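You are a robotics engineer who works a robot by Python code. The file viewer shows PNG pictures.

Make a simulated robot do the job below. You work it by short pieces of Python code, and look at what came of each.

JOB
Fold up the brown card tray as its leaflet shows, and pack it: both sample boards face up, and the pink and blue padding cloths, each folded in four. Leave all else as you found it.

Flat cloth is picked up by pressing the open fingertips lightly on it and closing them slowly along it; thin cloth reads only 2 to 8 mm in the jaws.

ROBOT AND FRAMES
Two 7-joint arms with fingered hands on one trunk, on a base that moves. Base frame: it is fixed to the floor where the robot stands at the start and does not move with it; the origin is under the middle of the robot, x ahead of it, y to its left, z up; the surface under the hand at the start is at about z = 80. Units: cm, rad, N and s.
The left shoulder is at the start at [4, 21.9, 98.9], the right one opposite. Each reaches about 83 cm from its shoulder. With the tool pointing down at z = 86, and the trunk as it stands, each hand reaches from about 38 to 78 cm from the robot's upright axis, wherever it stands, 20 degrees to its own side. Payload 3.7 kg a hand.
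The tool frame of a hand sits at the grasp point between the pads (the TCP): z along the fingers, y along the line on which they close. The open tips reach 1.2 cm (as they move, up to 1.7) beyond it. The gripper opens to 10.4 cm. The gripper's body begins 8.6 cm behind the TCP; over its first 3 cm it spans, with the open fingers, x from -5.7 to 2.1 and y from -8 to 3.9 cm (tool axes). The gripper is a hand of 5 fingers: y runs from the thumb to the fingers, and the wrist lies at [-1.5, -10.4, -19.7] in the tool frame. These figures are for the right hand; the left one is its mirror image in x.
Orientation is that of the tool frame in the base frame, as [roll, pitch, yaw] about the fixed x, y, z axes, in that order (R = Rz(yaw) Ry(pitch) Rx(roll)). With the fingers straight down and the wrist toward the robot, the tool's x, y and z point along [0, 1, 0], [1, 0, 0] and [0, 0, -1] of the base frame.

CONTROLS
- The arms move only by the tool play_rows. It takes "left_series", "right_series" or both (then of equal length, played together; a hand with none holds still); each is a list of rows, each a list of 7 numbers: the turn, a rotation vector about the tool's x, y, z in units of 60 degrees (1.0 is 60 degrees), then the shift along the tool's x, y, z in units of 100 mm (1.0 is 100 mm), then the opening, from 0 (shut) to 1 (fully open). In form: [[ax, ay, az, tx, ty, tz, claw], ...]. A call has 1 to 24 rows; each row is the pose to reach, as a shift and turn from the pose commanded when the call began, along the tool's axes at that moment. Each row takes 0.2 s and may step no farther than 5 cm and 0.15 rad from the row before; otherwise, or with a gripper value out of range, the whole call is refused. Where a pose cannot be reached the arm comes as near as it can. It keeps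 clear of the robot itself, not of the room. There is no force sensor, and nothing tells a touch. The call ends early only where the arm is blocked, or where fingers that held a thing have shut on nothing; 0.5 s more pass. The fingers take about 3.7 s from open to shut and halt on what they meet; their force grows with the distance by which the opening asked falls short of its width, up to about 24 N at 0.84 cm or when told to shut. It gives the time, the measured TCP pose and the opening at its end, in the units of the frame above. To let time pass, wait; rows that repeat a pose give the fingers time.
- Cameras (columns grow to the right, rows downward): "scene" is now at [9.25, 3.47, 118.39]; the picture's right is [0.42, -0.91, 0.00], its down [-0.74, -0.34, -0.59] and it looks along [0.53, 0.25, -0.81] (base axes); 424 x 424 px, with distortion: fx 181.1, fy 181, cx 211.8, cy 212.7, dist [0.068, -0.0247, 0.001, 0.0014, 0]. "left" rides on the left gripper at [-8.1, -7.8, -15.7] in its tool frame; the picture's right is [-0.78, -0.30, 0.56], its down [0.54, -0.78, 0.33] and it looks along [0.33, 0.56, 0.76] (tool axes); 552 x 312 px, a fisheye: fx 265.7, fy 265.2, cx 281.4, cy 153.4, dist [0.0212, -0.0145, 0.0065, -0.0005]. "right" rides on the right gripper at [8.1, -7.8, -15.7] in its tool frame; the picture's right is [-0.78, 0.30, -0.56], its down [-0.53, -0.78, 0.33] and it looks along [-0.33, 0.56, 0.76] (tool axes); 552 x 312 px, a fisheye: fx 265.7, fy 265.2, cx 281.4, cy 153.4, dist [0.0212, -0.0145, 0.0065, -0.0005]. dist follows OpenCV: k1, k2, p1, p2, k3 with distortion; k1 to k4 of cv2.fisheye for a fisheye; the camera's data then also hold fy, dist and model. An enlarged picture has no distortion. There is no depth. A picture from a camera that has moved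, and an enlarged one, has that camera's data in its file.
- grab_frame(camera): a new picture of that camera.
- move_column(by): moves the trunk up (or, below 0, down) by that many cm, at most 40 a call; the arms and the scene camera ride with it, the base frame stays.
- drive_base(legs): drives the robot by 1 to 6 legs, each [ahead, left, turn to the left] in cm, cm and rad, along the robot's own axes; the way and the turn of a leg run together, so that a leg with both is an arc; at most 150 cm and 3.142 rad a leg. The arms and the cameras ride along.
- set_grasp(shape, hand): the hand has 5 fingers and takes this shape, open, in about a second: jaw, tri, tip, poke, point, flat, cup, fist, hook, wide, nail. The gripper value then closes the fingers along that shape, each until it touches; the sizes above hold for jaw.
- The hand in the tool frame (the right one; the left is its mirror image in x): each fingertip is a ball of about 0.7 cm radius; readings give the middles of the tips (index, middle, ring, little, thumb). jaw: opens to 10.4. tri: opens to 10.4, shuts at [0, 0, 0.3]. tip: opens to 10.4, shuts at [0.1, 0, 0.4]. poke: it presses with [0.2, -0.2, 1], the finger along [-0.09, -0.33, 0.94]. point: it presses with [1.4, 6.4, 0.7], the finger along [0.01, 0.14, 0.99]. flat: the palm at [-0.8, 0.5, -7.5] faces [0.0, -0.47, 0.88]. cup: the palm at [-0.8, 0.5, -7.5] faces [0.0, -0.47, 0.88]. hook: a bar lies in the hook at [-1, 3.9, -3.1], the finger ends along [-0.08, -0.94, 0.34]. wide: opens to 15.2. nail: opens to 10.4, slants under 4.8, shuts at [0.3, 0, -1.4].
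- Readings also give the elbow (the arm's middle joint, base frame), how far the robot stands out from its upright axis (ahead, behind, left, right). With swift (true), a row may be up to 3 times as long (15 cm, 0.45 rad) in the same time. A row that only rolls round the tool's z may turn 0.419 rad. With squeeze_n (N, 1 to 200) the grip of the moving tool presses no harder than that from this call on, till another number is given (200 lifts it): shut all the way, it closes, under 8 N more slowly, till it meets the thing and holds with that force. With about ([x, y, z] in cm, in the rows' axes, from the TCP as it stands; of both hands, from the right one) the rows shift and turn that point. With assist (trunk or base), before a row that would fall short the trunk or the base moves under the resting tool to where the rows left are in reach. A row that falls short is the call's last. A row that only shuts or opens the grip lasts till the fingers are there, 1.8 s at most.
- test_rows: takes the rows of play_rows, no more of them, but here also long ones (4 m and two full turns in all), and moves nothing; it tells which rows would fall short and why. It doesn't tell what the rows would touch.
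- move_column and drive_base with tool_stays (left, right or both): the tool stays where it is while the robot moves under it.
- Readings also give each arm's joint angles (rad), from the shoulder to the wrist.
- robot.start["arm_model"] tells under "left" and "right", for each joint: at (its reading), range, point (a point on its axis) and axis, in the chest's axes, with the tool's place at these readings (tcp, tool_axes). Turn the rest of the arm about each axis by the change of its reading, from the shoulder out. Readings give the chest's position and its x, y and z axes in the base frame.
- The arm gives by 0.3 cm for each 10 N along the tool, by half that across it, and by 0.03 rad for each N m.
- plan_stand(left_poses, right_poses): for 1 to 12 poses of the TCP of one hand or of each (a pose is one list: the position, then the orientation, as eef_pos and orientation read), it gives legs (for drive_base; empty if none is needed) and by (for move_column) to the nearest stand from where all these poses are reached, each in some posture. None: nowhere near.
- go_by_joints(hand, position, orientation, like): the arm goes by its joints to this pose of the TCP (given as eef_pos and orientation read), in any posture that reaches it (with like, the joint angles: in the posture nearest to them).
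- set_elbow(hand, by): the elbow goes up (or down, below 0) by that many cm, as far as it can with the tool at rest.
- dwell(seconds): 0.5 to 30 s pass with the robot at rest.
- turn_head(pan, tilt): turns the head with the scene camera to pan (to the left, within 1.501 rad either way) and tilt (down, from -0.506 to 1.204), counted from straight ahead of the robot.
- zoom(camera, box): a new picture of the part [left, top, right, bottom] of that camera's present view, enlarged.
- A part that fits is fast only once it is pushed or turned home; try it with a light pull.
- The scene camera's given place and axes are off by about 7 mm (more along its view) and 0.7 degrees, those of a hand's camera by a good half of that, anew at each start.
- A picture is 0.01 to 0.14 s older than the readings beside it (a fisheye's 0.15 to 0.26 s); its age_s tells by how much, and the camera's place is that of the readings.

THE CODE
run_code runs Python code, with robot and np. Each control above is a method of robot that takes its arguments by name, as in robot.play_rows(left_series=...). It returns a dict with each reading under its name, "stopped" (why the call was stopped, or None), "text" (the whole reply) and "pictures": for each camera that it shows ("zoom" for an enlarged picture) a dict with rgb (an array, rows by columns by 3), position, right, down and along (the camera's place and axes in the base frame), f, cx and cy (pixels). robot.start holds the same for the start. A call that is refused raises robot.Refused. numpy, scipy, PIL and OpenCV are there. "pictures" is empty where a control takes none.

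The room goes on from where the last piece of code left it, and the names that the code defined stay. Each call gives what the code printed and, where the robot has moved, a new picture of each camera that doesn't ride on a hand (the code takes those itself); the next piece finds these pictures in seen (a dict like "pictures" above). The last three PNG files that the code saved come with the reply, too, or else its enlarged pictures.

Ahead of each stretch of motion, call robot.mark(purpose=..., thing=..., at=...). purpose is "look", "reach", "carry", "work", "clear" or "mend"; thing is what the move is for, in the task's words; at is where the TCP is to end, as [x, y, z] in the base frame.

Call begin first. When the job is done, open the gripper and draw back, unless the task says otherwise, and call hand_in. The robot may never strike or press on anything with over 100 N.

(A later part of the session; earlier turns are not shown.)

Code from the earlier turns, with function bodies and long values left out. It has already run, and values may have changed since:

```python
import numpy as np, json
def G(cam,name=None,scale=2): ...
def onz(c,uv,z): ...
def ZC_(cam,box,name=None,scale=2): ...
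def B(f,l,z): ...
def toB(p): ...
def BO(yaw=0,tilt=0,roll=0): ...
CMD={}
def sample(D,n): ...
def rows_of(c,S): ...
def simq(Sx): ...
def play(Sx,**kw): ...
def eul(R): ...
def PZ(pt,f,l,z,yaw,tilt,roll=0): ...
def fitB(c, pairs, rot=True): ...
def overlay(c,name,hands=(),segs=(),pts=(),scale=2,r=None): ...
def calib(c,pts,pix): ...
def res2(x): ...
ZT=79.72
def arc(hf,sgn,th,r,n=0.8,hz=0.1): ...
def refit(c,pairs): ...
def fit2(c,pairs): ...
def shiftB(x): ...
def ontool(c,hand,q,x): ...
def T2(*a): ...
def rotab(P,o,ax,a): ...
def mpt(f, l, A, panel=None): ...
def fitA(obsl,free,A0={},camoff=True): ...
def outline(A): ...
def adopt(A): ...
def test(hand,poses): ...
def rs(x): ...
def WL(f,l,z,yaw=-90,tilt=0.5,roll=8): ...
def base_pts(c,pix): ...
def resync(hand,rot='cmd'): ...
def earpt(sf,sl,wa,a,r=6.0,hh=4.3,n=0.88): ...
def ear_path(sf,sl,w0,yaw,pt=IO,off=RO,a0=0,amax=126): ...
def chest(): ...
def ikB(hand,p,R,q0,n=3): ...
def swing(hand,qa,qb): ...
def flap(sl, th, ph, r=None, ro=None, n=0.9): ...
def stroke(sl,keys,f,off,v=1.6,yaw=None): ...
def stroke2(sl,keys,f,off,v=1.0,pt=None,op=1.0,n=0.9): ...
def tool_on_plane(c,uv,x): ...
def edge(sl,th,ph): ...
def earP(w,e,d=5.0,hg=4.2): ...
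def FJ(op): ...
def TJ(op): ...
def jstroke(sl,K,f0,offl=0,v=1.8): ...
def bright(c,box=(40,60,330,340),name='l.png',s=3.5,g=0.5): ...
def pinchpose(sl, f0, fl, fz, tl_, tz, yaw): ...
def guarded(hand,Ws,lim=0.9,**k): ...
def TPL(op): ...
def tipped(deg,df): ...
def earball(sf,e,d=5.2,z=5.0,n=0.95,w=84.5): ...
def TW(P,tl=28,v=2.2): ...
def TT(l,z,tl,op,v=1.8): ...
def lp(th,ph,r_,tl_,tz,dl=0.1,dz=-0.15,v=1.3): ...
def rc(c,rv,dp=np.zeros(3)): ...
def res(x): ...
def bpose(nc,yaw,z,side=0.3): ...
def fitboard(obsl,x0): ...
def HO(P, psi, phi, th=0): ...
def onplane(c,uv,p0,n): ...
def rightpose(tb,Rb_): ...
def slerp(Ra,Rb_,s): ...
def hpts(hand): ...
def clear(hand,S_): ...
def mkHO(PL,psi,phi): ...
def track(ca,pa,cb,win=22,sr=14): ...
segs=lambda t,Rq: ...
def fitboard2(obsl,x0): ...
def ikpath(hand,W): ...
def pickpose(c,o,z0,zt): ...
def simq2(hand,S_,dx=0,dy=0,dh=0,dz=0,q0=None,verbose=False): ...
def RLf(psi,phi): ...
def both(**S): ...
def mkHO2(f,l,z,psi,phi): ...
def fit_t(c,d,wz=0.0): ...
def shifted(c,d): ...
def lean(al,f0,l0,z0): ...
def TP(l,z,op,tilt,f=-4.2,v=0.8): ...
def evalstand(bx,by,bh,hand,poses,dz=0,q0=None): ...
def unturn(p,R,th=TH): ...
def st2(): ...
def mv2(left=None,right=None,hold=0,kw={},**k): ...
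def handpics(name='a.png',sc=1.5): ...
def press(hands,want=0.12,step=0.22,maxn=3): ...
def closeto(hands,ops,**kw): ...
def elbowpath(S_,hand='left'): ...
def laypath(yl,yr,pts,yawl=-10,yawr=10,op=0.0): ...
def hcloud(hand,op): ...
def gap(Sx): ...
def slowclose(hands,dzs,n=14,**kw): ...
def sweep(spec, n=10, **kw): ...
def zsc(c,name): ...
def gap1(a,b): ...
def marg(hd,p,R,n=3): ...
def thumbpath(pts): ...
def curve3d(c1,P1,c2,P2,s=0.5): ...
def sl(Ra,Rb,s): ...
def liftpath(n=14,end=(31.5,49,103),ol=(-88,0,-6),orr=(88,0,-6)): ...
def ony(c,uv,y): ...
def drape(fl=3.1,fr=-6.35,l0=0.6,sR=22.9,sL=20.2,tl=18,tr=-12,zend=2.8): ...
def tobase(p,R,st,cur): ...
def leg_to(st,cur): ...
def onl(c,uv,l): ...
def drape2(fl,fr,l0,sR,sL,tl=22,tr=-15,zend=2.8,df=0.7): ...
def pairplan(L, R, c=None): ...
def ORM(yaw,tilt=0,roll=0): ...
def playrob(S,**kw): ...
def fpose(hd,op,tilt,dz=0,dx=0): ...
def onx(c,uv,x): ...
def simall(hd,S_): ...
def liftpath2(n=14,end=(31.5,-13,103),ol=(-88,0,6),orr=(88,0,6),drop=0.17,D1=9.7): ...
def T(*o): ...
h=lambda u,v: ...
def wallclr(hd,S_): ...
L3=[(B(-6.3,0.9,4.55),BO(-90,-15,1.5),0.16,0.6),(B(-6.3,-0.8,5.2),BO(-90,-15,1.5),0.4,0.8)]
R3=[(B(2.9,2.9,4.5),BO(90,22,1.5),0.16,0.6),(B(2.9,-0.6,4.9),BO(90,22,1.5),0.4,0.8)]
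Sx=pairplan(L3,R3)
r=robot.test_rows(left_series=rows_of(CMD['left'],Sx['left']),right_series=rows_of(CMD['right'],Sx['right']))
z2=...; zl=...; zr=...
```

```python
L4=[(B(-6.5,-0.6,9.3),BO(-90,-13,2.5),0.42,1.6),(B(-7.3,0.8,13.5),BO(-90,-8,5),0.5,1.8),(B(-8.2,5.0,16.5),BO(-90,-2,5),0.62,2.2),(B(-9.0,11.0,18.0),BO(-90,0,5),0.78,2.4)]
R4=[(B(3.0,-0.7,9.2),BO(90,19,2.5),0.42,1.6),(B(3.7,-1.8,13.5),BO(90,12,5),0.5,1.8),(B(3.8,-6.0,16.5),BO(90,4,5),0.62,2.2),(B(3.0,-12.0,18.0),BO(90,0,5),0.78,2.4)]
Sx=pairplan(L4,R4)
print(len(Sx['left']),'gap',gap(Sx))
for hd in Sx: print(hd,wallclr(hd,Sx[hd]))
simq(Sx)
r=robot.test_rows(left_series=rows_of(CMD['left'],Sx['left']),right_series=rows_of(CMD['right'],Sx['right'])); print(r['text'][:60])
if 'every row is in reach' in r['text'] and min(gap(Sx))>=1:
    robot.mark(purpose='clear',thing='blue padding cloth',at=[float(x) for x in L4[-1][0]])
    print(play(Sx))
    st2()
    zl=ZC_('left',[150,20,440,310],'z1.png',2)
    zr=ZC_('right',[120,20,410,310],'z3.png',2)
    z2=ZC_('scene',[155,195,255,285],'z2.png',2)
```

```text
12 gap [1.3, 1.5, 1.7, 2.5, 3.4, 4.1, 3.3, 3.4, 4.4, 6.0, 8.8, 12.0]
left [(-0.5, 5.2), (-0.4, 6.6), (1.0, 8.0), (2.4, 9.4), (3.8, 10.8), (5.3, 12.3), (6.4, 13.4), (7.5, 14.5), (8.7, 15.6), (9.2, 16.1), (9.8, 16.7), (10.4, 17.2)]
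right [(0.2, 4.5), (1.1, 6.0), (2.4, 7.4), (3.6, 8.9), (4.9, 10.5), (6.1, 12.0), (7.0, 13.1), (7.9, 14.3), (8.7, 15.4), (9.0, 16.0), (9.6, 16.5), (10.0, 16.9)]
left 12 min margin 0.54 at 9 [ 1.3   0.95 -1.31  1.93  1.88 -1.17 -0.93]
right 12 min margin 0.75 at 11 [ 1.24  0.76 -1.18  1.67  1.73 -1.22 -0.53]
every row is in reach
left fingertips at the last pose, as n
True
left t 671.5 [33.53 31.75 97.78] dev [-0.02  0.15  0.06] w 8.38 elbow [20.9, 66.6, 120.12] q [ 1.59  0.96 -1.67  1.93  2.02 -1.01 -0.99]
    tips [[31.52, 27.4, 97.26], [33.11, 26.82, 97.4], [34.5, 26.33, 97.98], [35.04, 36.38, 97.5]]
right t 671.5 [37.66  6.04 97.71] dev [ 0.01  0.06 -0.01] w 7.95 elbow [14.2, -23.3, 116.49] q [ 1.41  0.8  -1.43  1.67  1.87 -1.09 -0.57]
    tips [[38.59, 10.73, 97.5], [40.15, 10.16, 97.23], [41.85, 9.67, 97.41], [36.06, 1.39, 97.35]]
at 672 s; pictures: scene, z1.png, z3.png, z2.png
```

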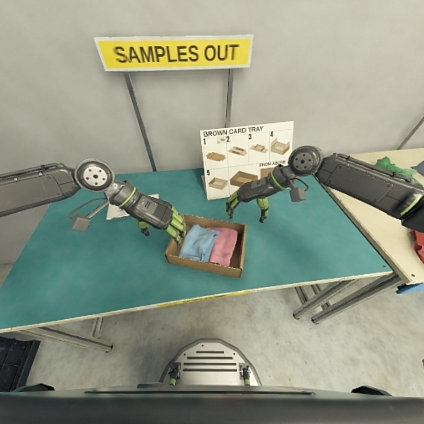

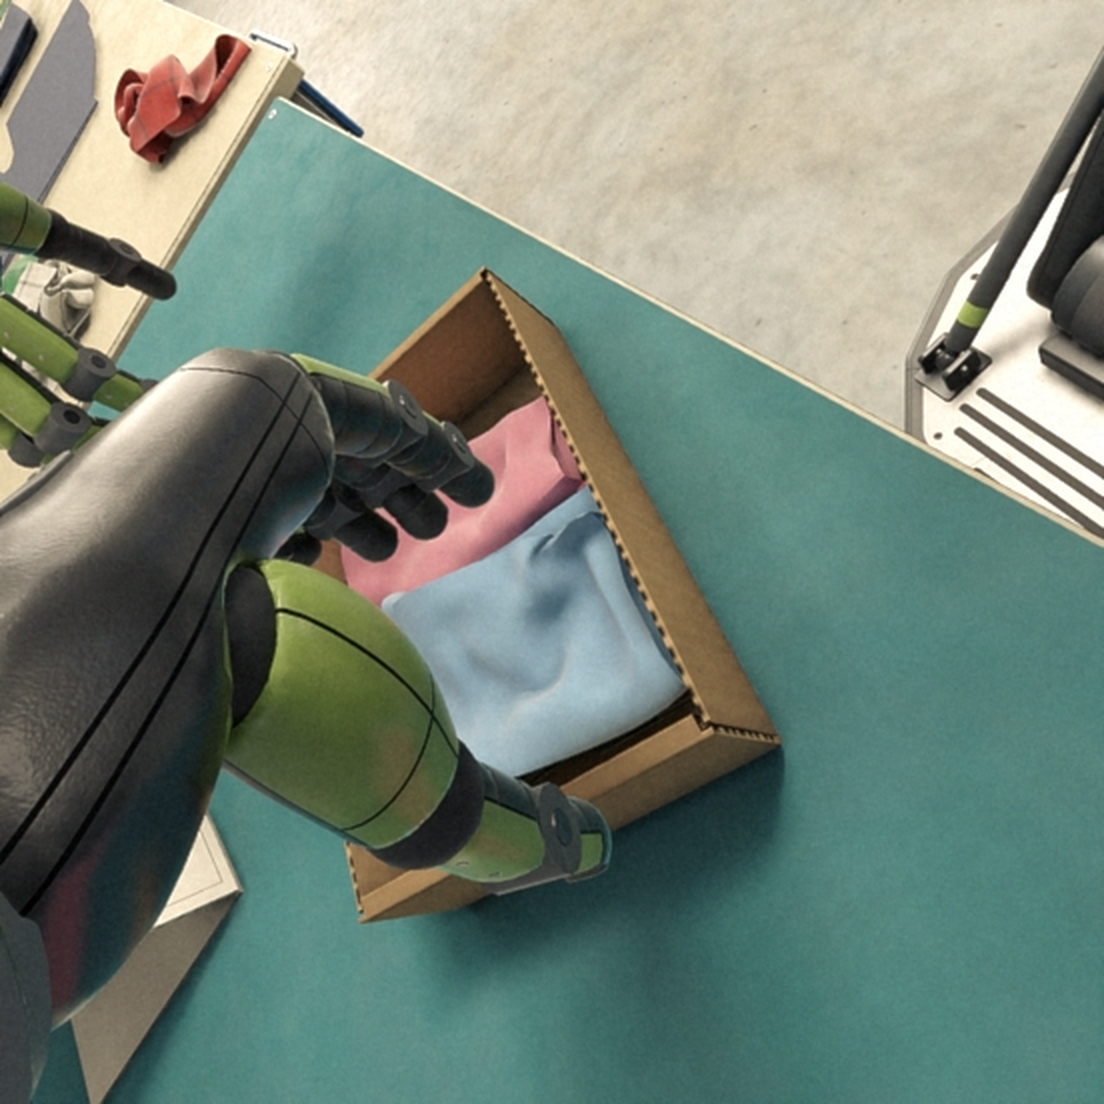

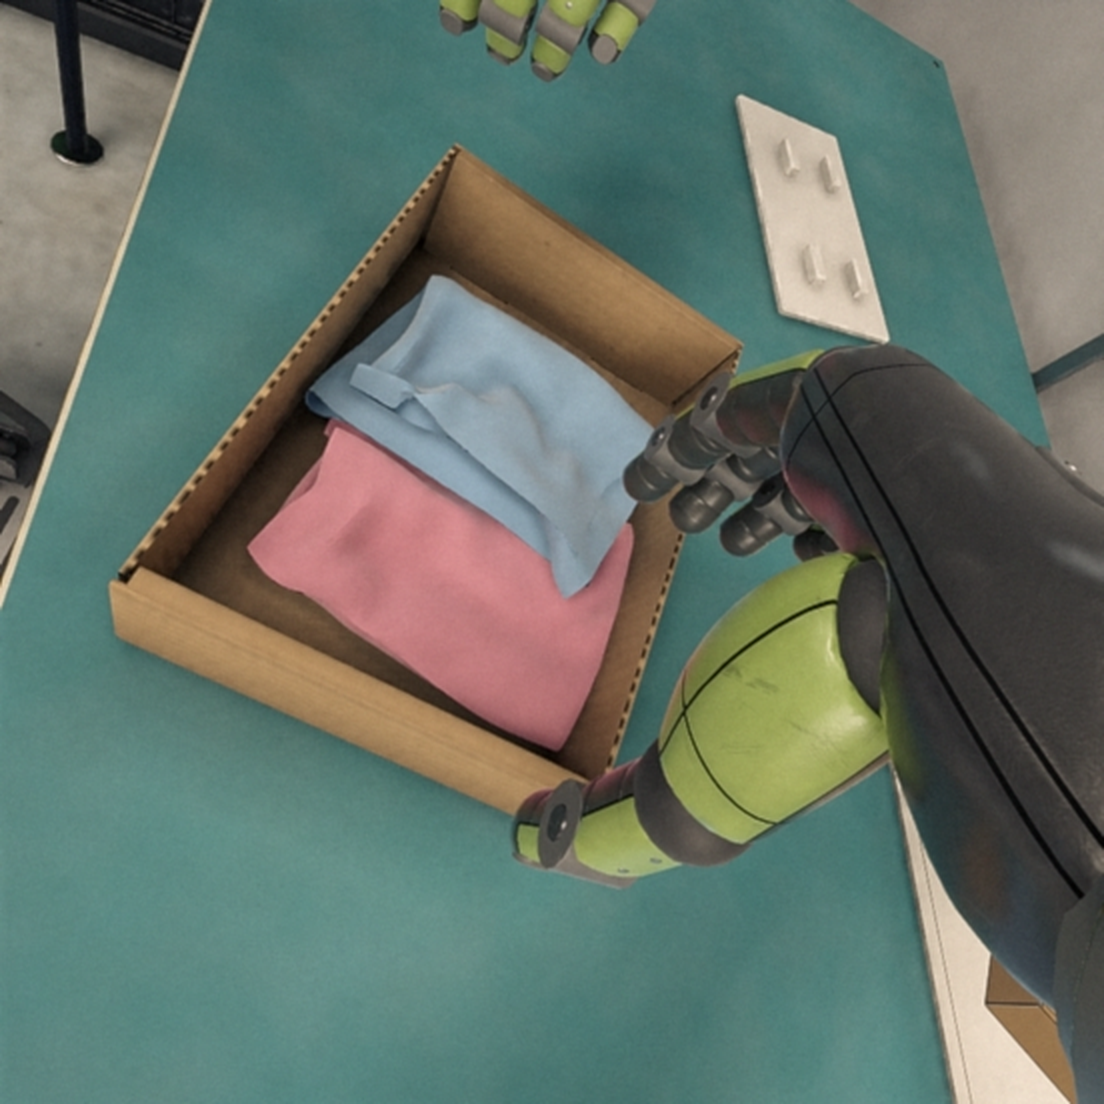

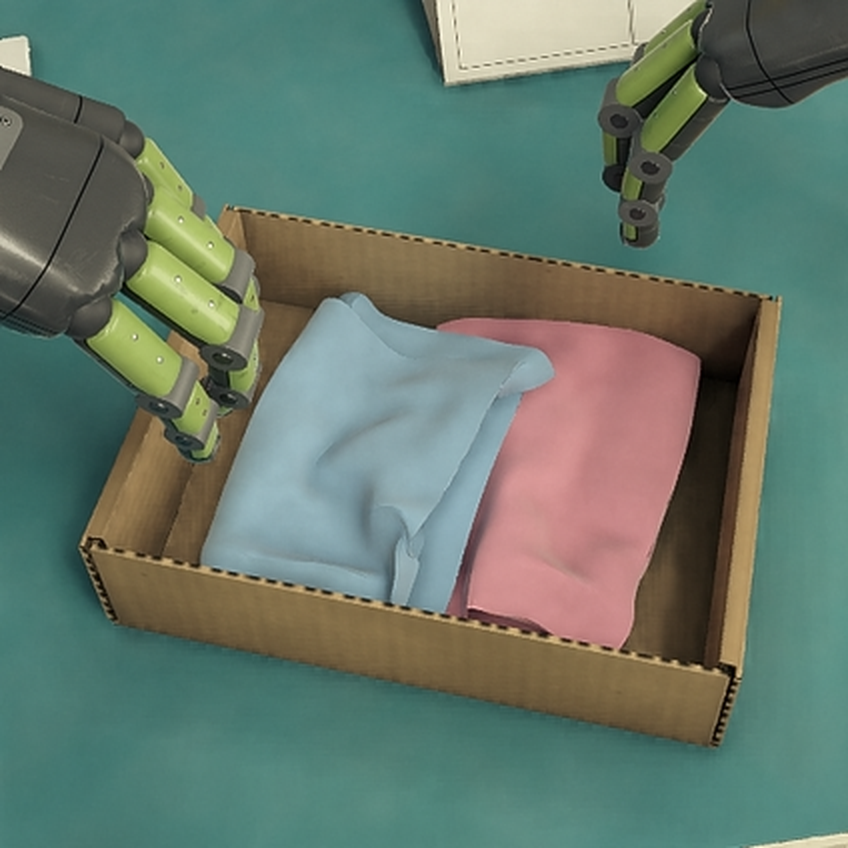

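```python
print('blue near top corner',T((zr,h(352,378)),(z2,h(400,610))))
for nm,uv,z in [('near low corner',(305,398),2),('near top corner',(352,380),3.2),('near fold',(435,275),1.8),('far top corner',(568,598),2),('pink near fold',(247,548),1.4),('pink far fold',(558,750),0.8)]:
    print(nm,np.round(toB(onz(zr,h(*uv),ZT+z)),1))
for nm,uv,z in [('far fold',(330,298),1.8),('far fold2',(355,293),1.8),('far top',(555,370),2),('near fold',(203,560),1.8)]:
    print('z2',nm,np.round(toB(onz(z2,h(*uv),ZT+z)),1))
zr2=ZC_('right',[185,85,305,205],'z3.png',2)
zl2=ZC_('left',[245,130,355,240],'z1.png',2)
z22=ZC_('scene',[172,218,242,275],'z2.png',2)
```

```text
blue near top corner ([-7.1, 0.5, 2.2], np.float64(0.0))
near low corner [-8.3 -1.5  2. ]
near top corner [-7.  -0.2  3.2]
near fold [-6.8  8.8  1.8]
far top corner [ 6.5 -3.8  2. ]
pink near fold [-6.7 -8.5  1.4]
pink far fold [  9.  -10.1   0.8]
z2 far fold [8.1 7.8 1.8]
z2 far fold2 [8.6 6.7 1.8]
z2 far top [ 6.1 -3.6  2. ]
z2 near fold [-6.5  9.3  1.8]
at 672 s; pictures: z3.png, z1.png, z2.png
```

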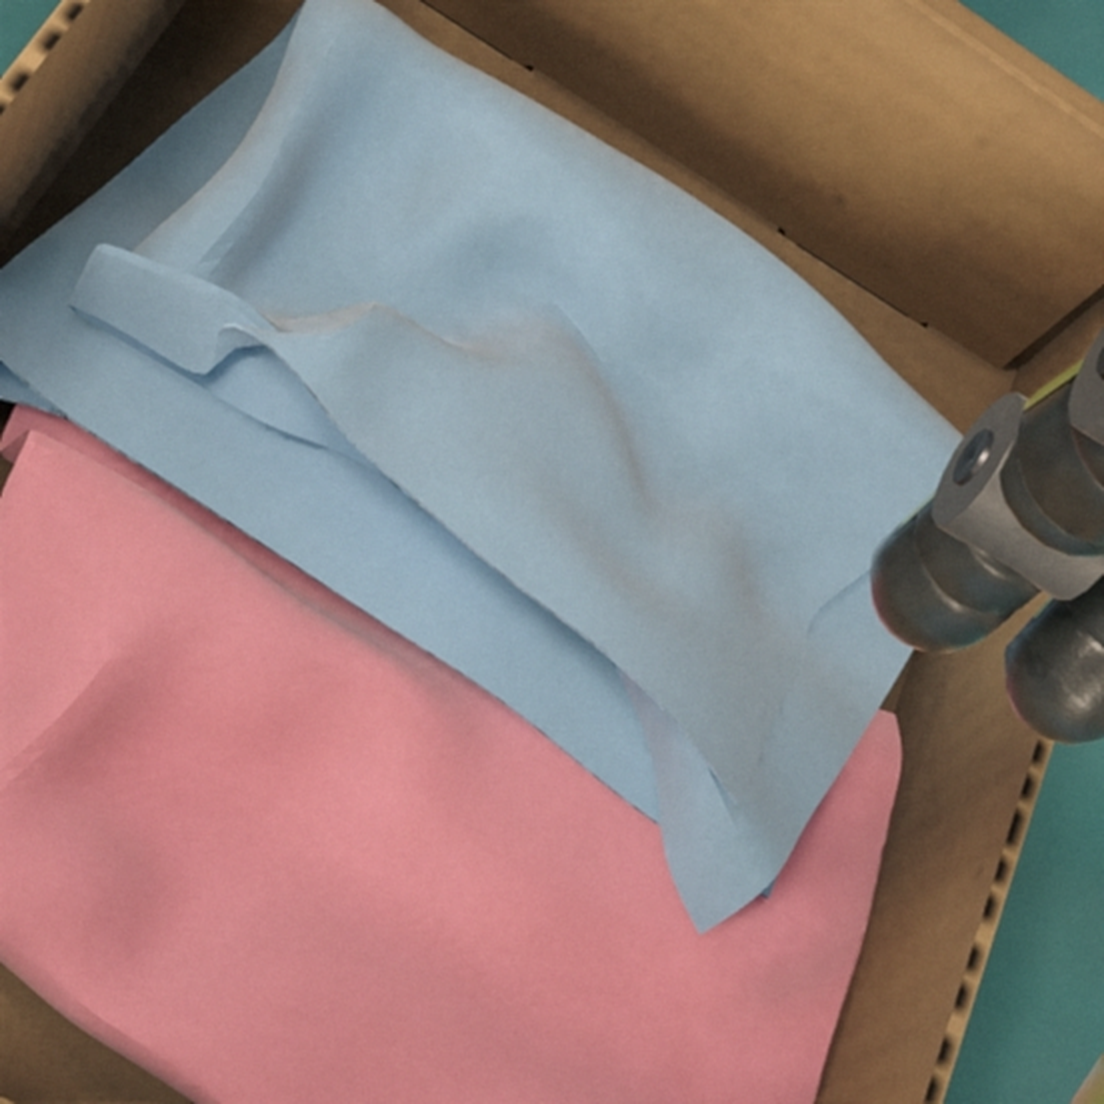

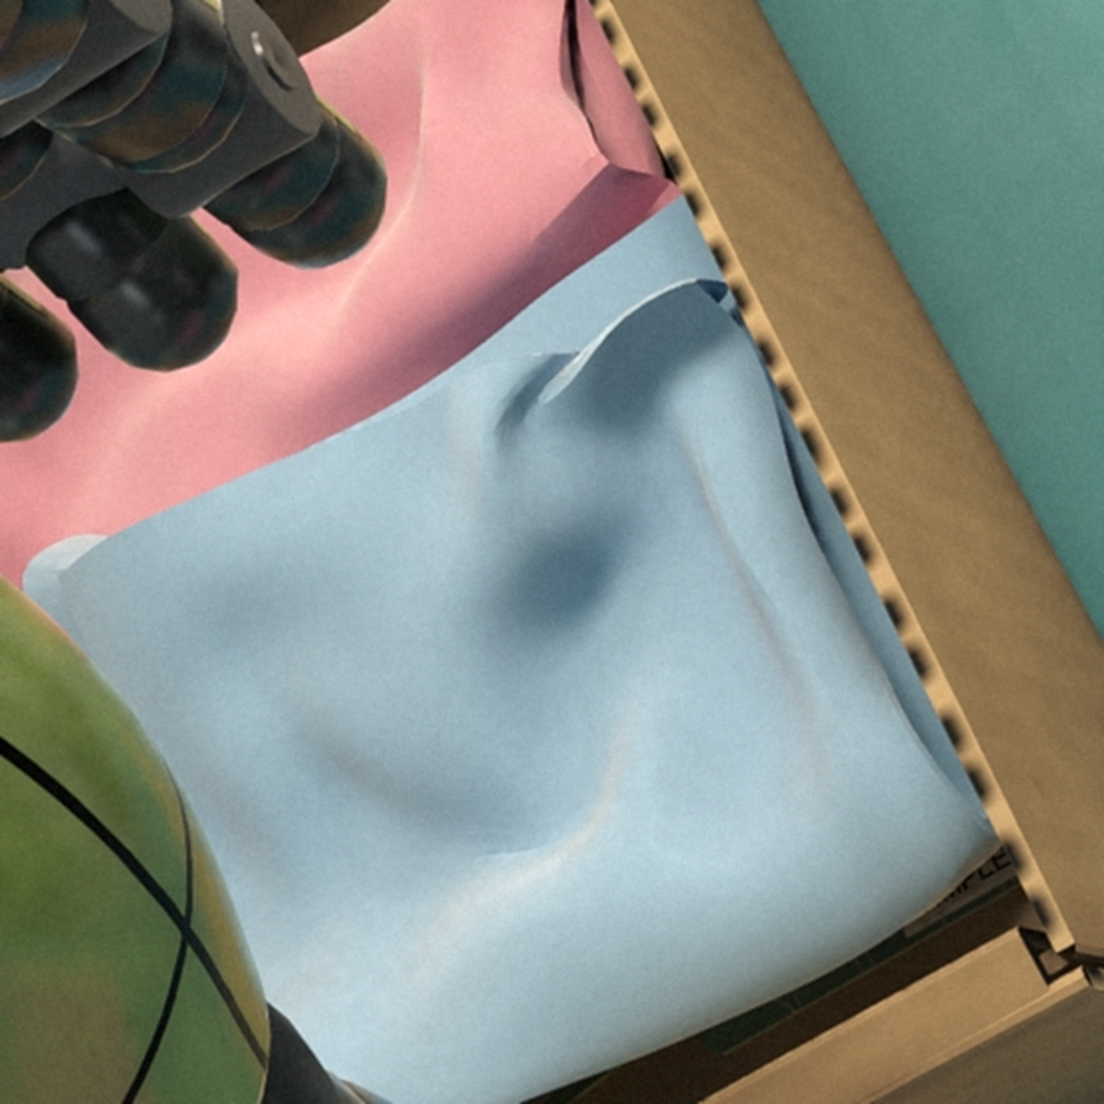

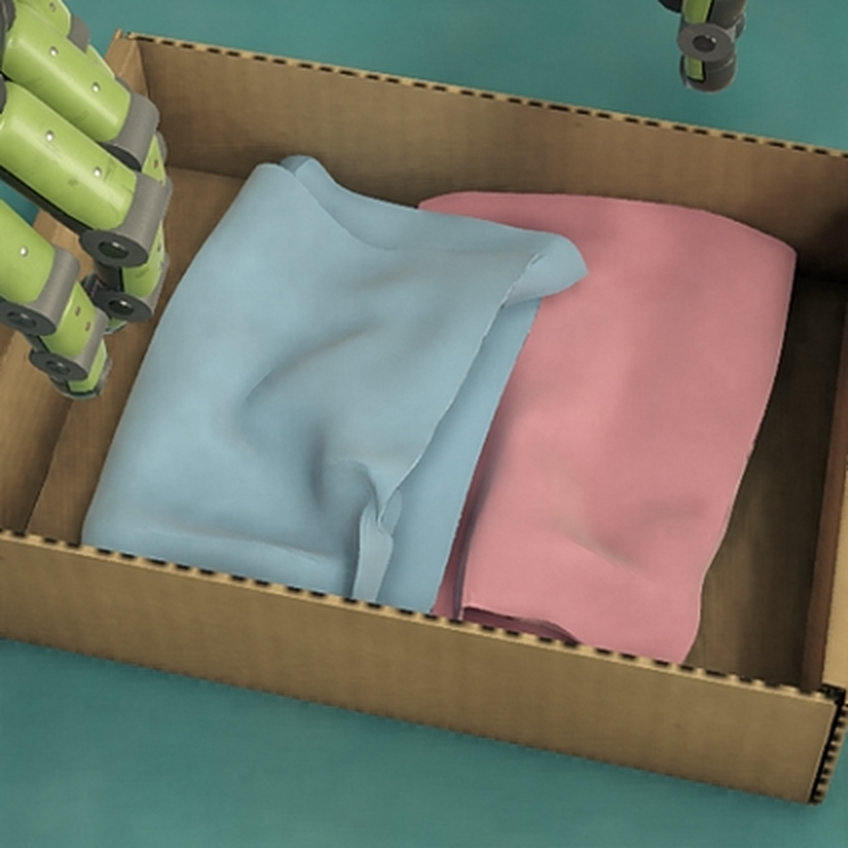

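```python
za=ZC_('scene',[195,112,300,205],'z2.png',2)
zb=ZC_('right',[215,50,325,160],'z3.png',2)
zc=ZC_('left',[215,75,315,175],'z1.png',2)
```

```text
at 672 s; pictures: z2.png, z3.png, z1.png
```

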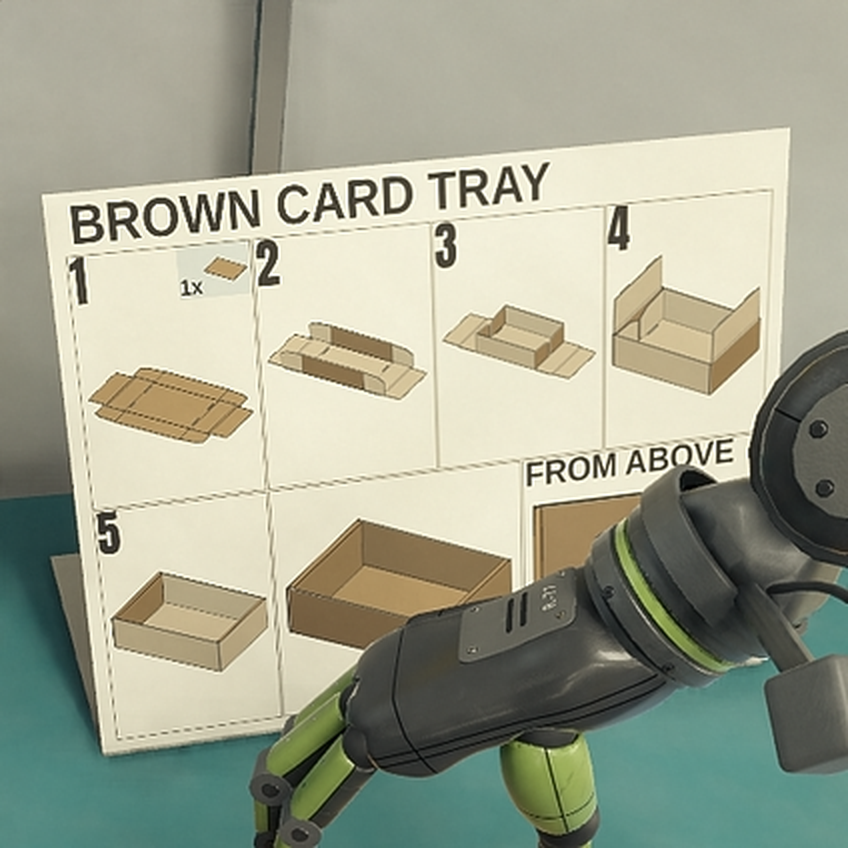

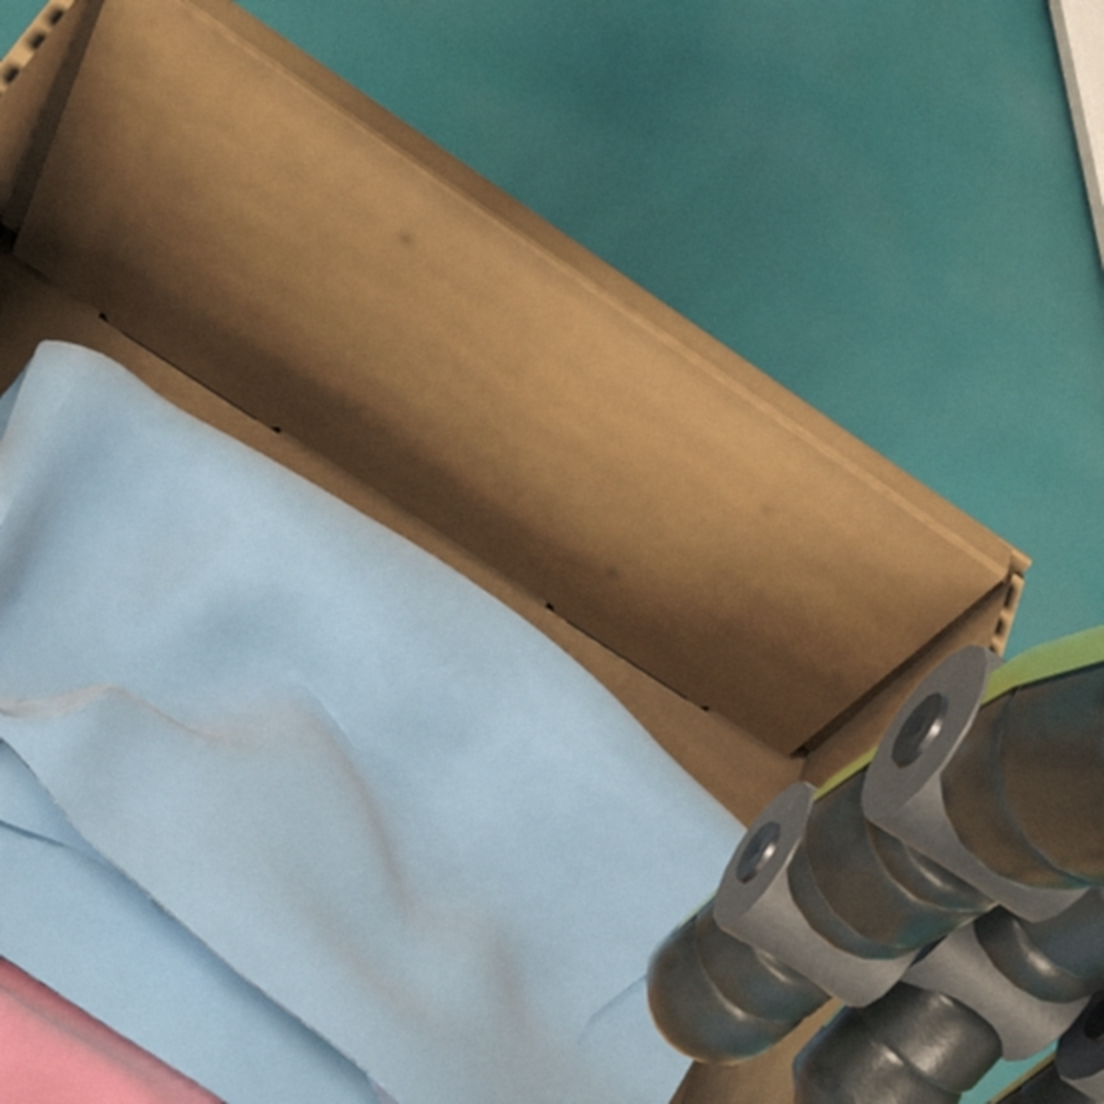

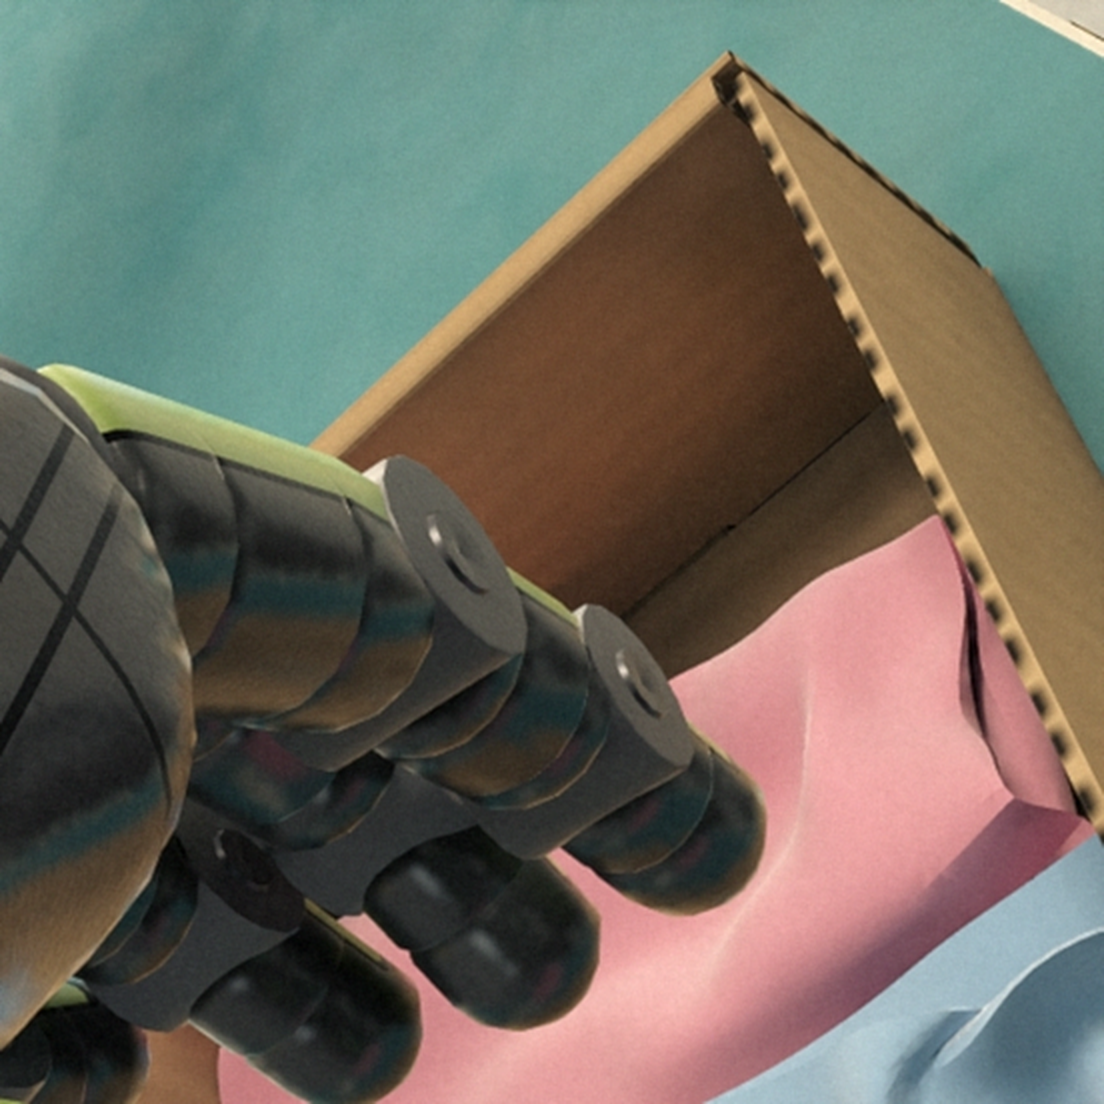

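```python
L5=[(B(-17.0,20.0,21.0),BO(-72,0,5),1.0,2.6)]
R5=[(B(-7.0,-21.0,21.0),BO(80,0,5),1.0,2.6)]
Sx=pairplan(L5,R5)
print(len(Sx['left']),'gap',gap(Sx)); print(L5[0][0],R5[0][0])
simq(Sx)
r=robot.test_rows(left_series=rows_of(CMD['left'],Sx['left']),right_series=rows_of(CMD['right'],Sx['right'])); print(r['text'][:200])
if 'every row is in reach' in r['text'] and min(gap(Sx))>=1:
    robot.mark(purpose='clear',thing='packed brown card tray',at=[float(x) for x in L5[-1][0]])
    print(play(Sx))
    st2()
    cs=G('scene','s.png',2)
    z2=ZC_('scene',[155,195,255,285],'z2.png',2)
```

```text
6 gap [14.6, 17.4, 20.2, 23.1, 25.9, 28.5]
[ 28.82  42.67 100.72] [ 25.31   0.61 100.72]
left 6 min margin 0.29 at 5 [ 1.46  1.43 -1.43  2.19  1.97 -1.07 -0.83]
right 6 min margin 0.28 at 5 [ 1.34  1.25 -1.29  2.2   1.79 -1.05 -0.27]
every row is in reach
left fingertips at the last pose, as now bent (base frame): [[28.2, 37.9, 100.3], [29.9, 37.9, 100.5], [31.5, 37.9, 101.0], [32.9, 37.8, 102.6], [28.9, 47.6, 100.5]]
right finger
True
left t 673.7 [ 28.77  42.74 100.73] dev [-0.05  0.07  0.01] w 10.41 elbow [8.28, 74.3, 120.51] q [ 1.67  1.43 -1.66  2.2   1.98 -1.04 -0.84]
    tips [[28.23, 36.79, 100.46], [29.82, 36.9, 100.4], [31.52, 36.78, 100.92], [28.78, 48.73, 100.61]]
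right t 673.7 [ 25.28   0.7  100.72] dev [-0.03  0.09  0.  ] w 9.57 elbow [1.71, -30.1, 118.58] q [ 1.41  1.26 -1.38  2.2   1.82 -1.03 -0.29]
    tips [[27.5, 6.16, 100.49], [29.01, 5.38, 100.21], [30.53, 4.61, 100.39], [22.52, -4.5, 100.67]]
at 675 s; pictures: scene, s.png, z2.png
```

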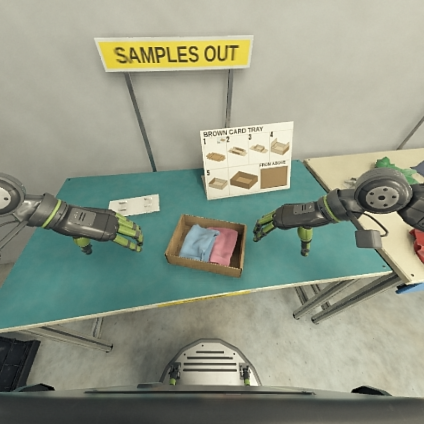

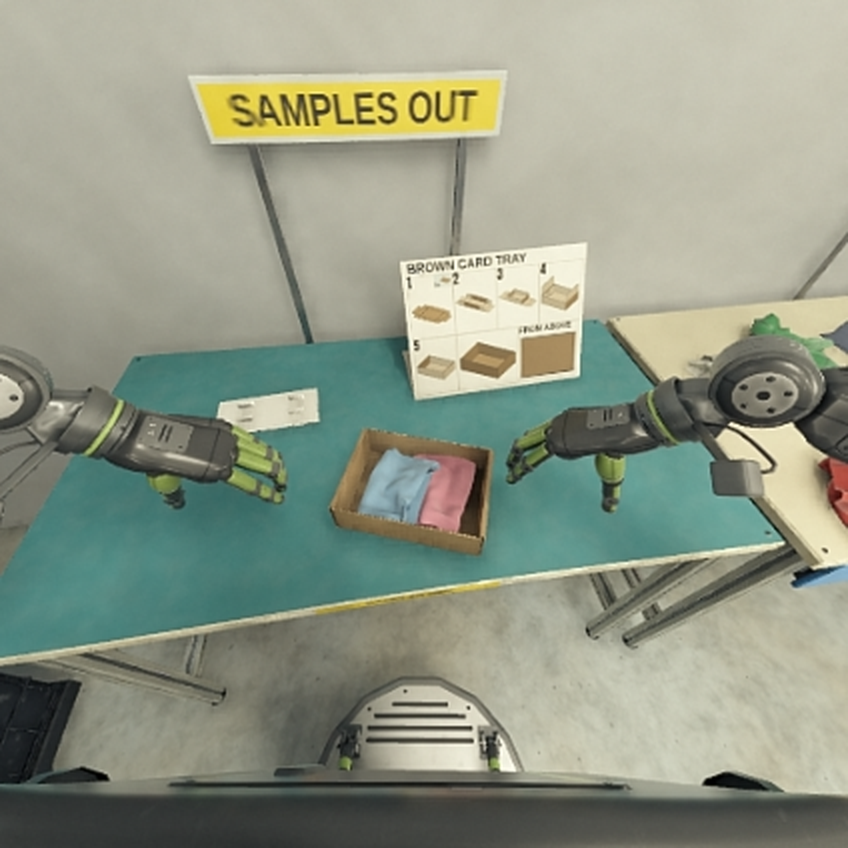

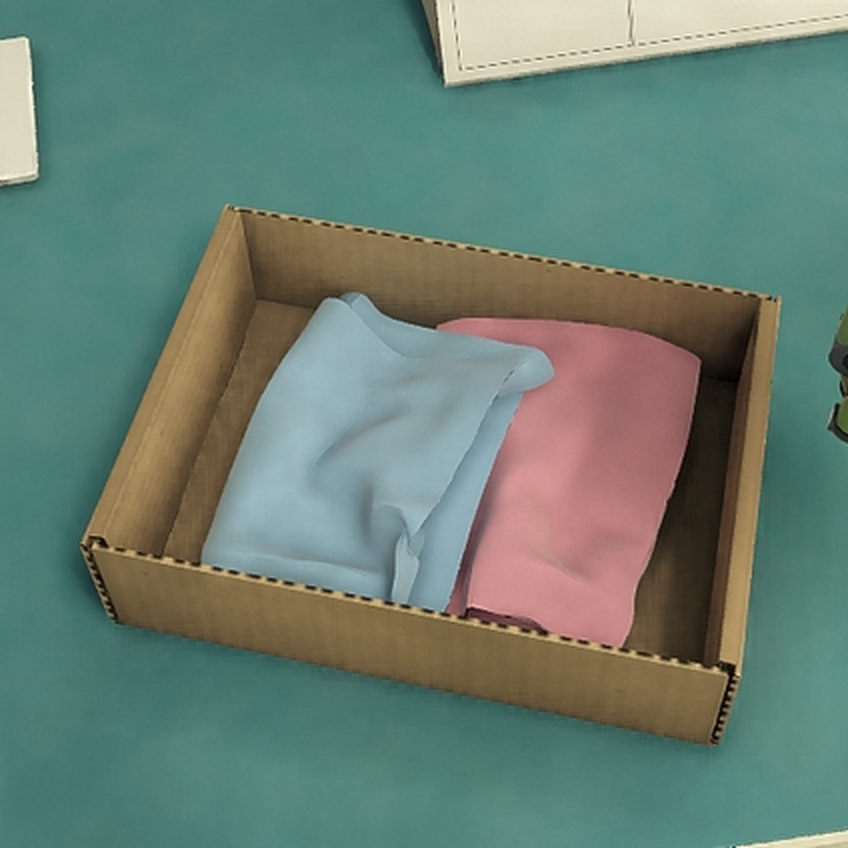

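Request:
hand_in()

```text
Handed in.
```

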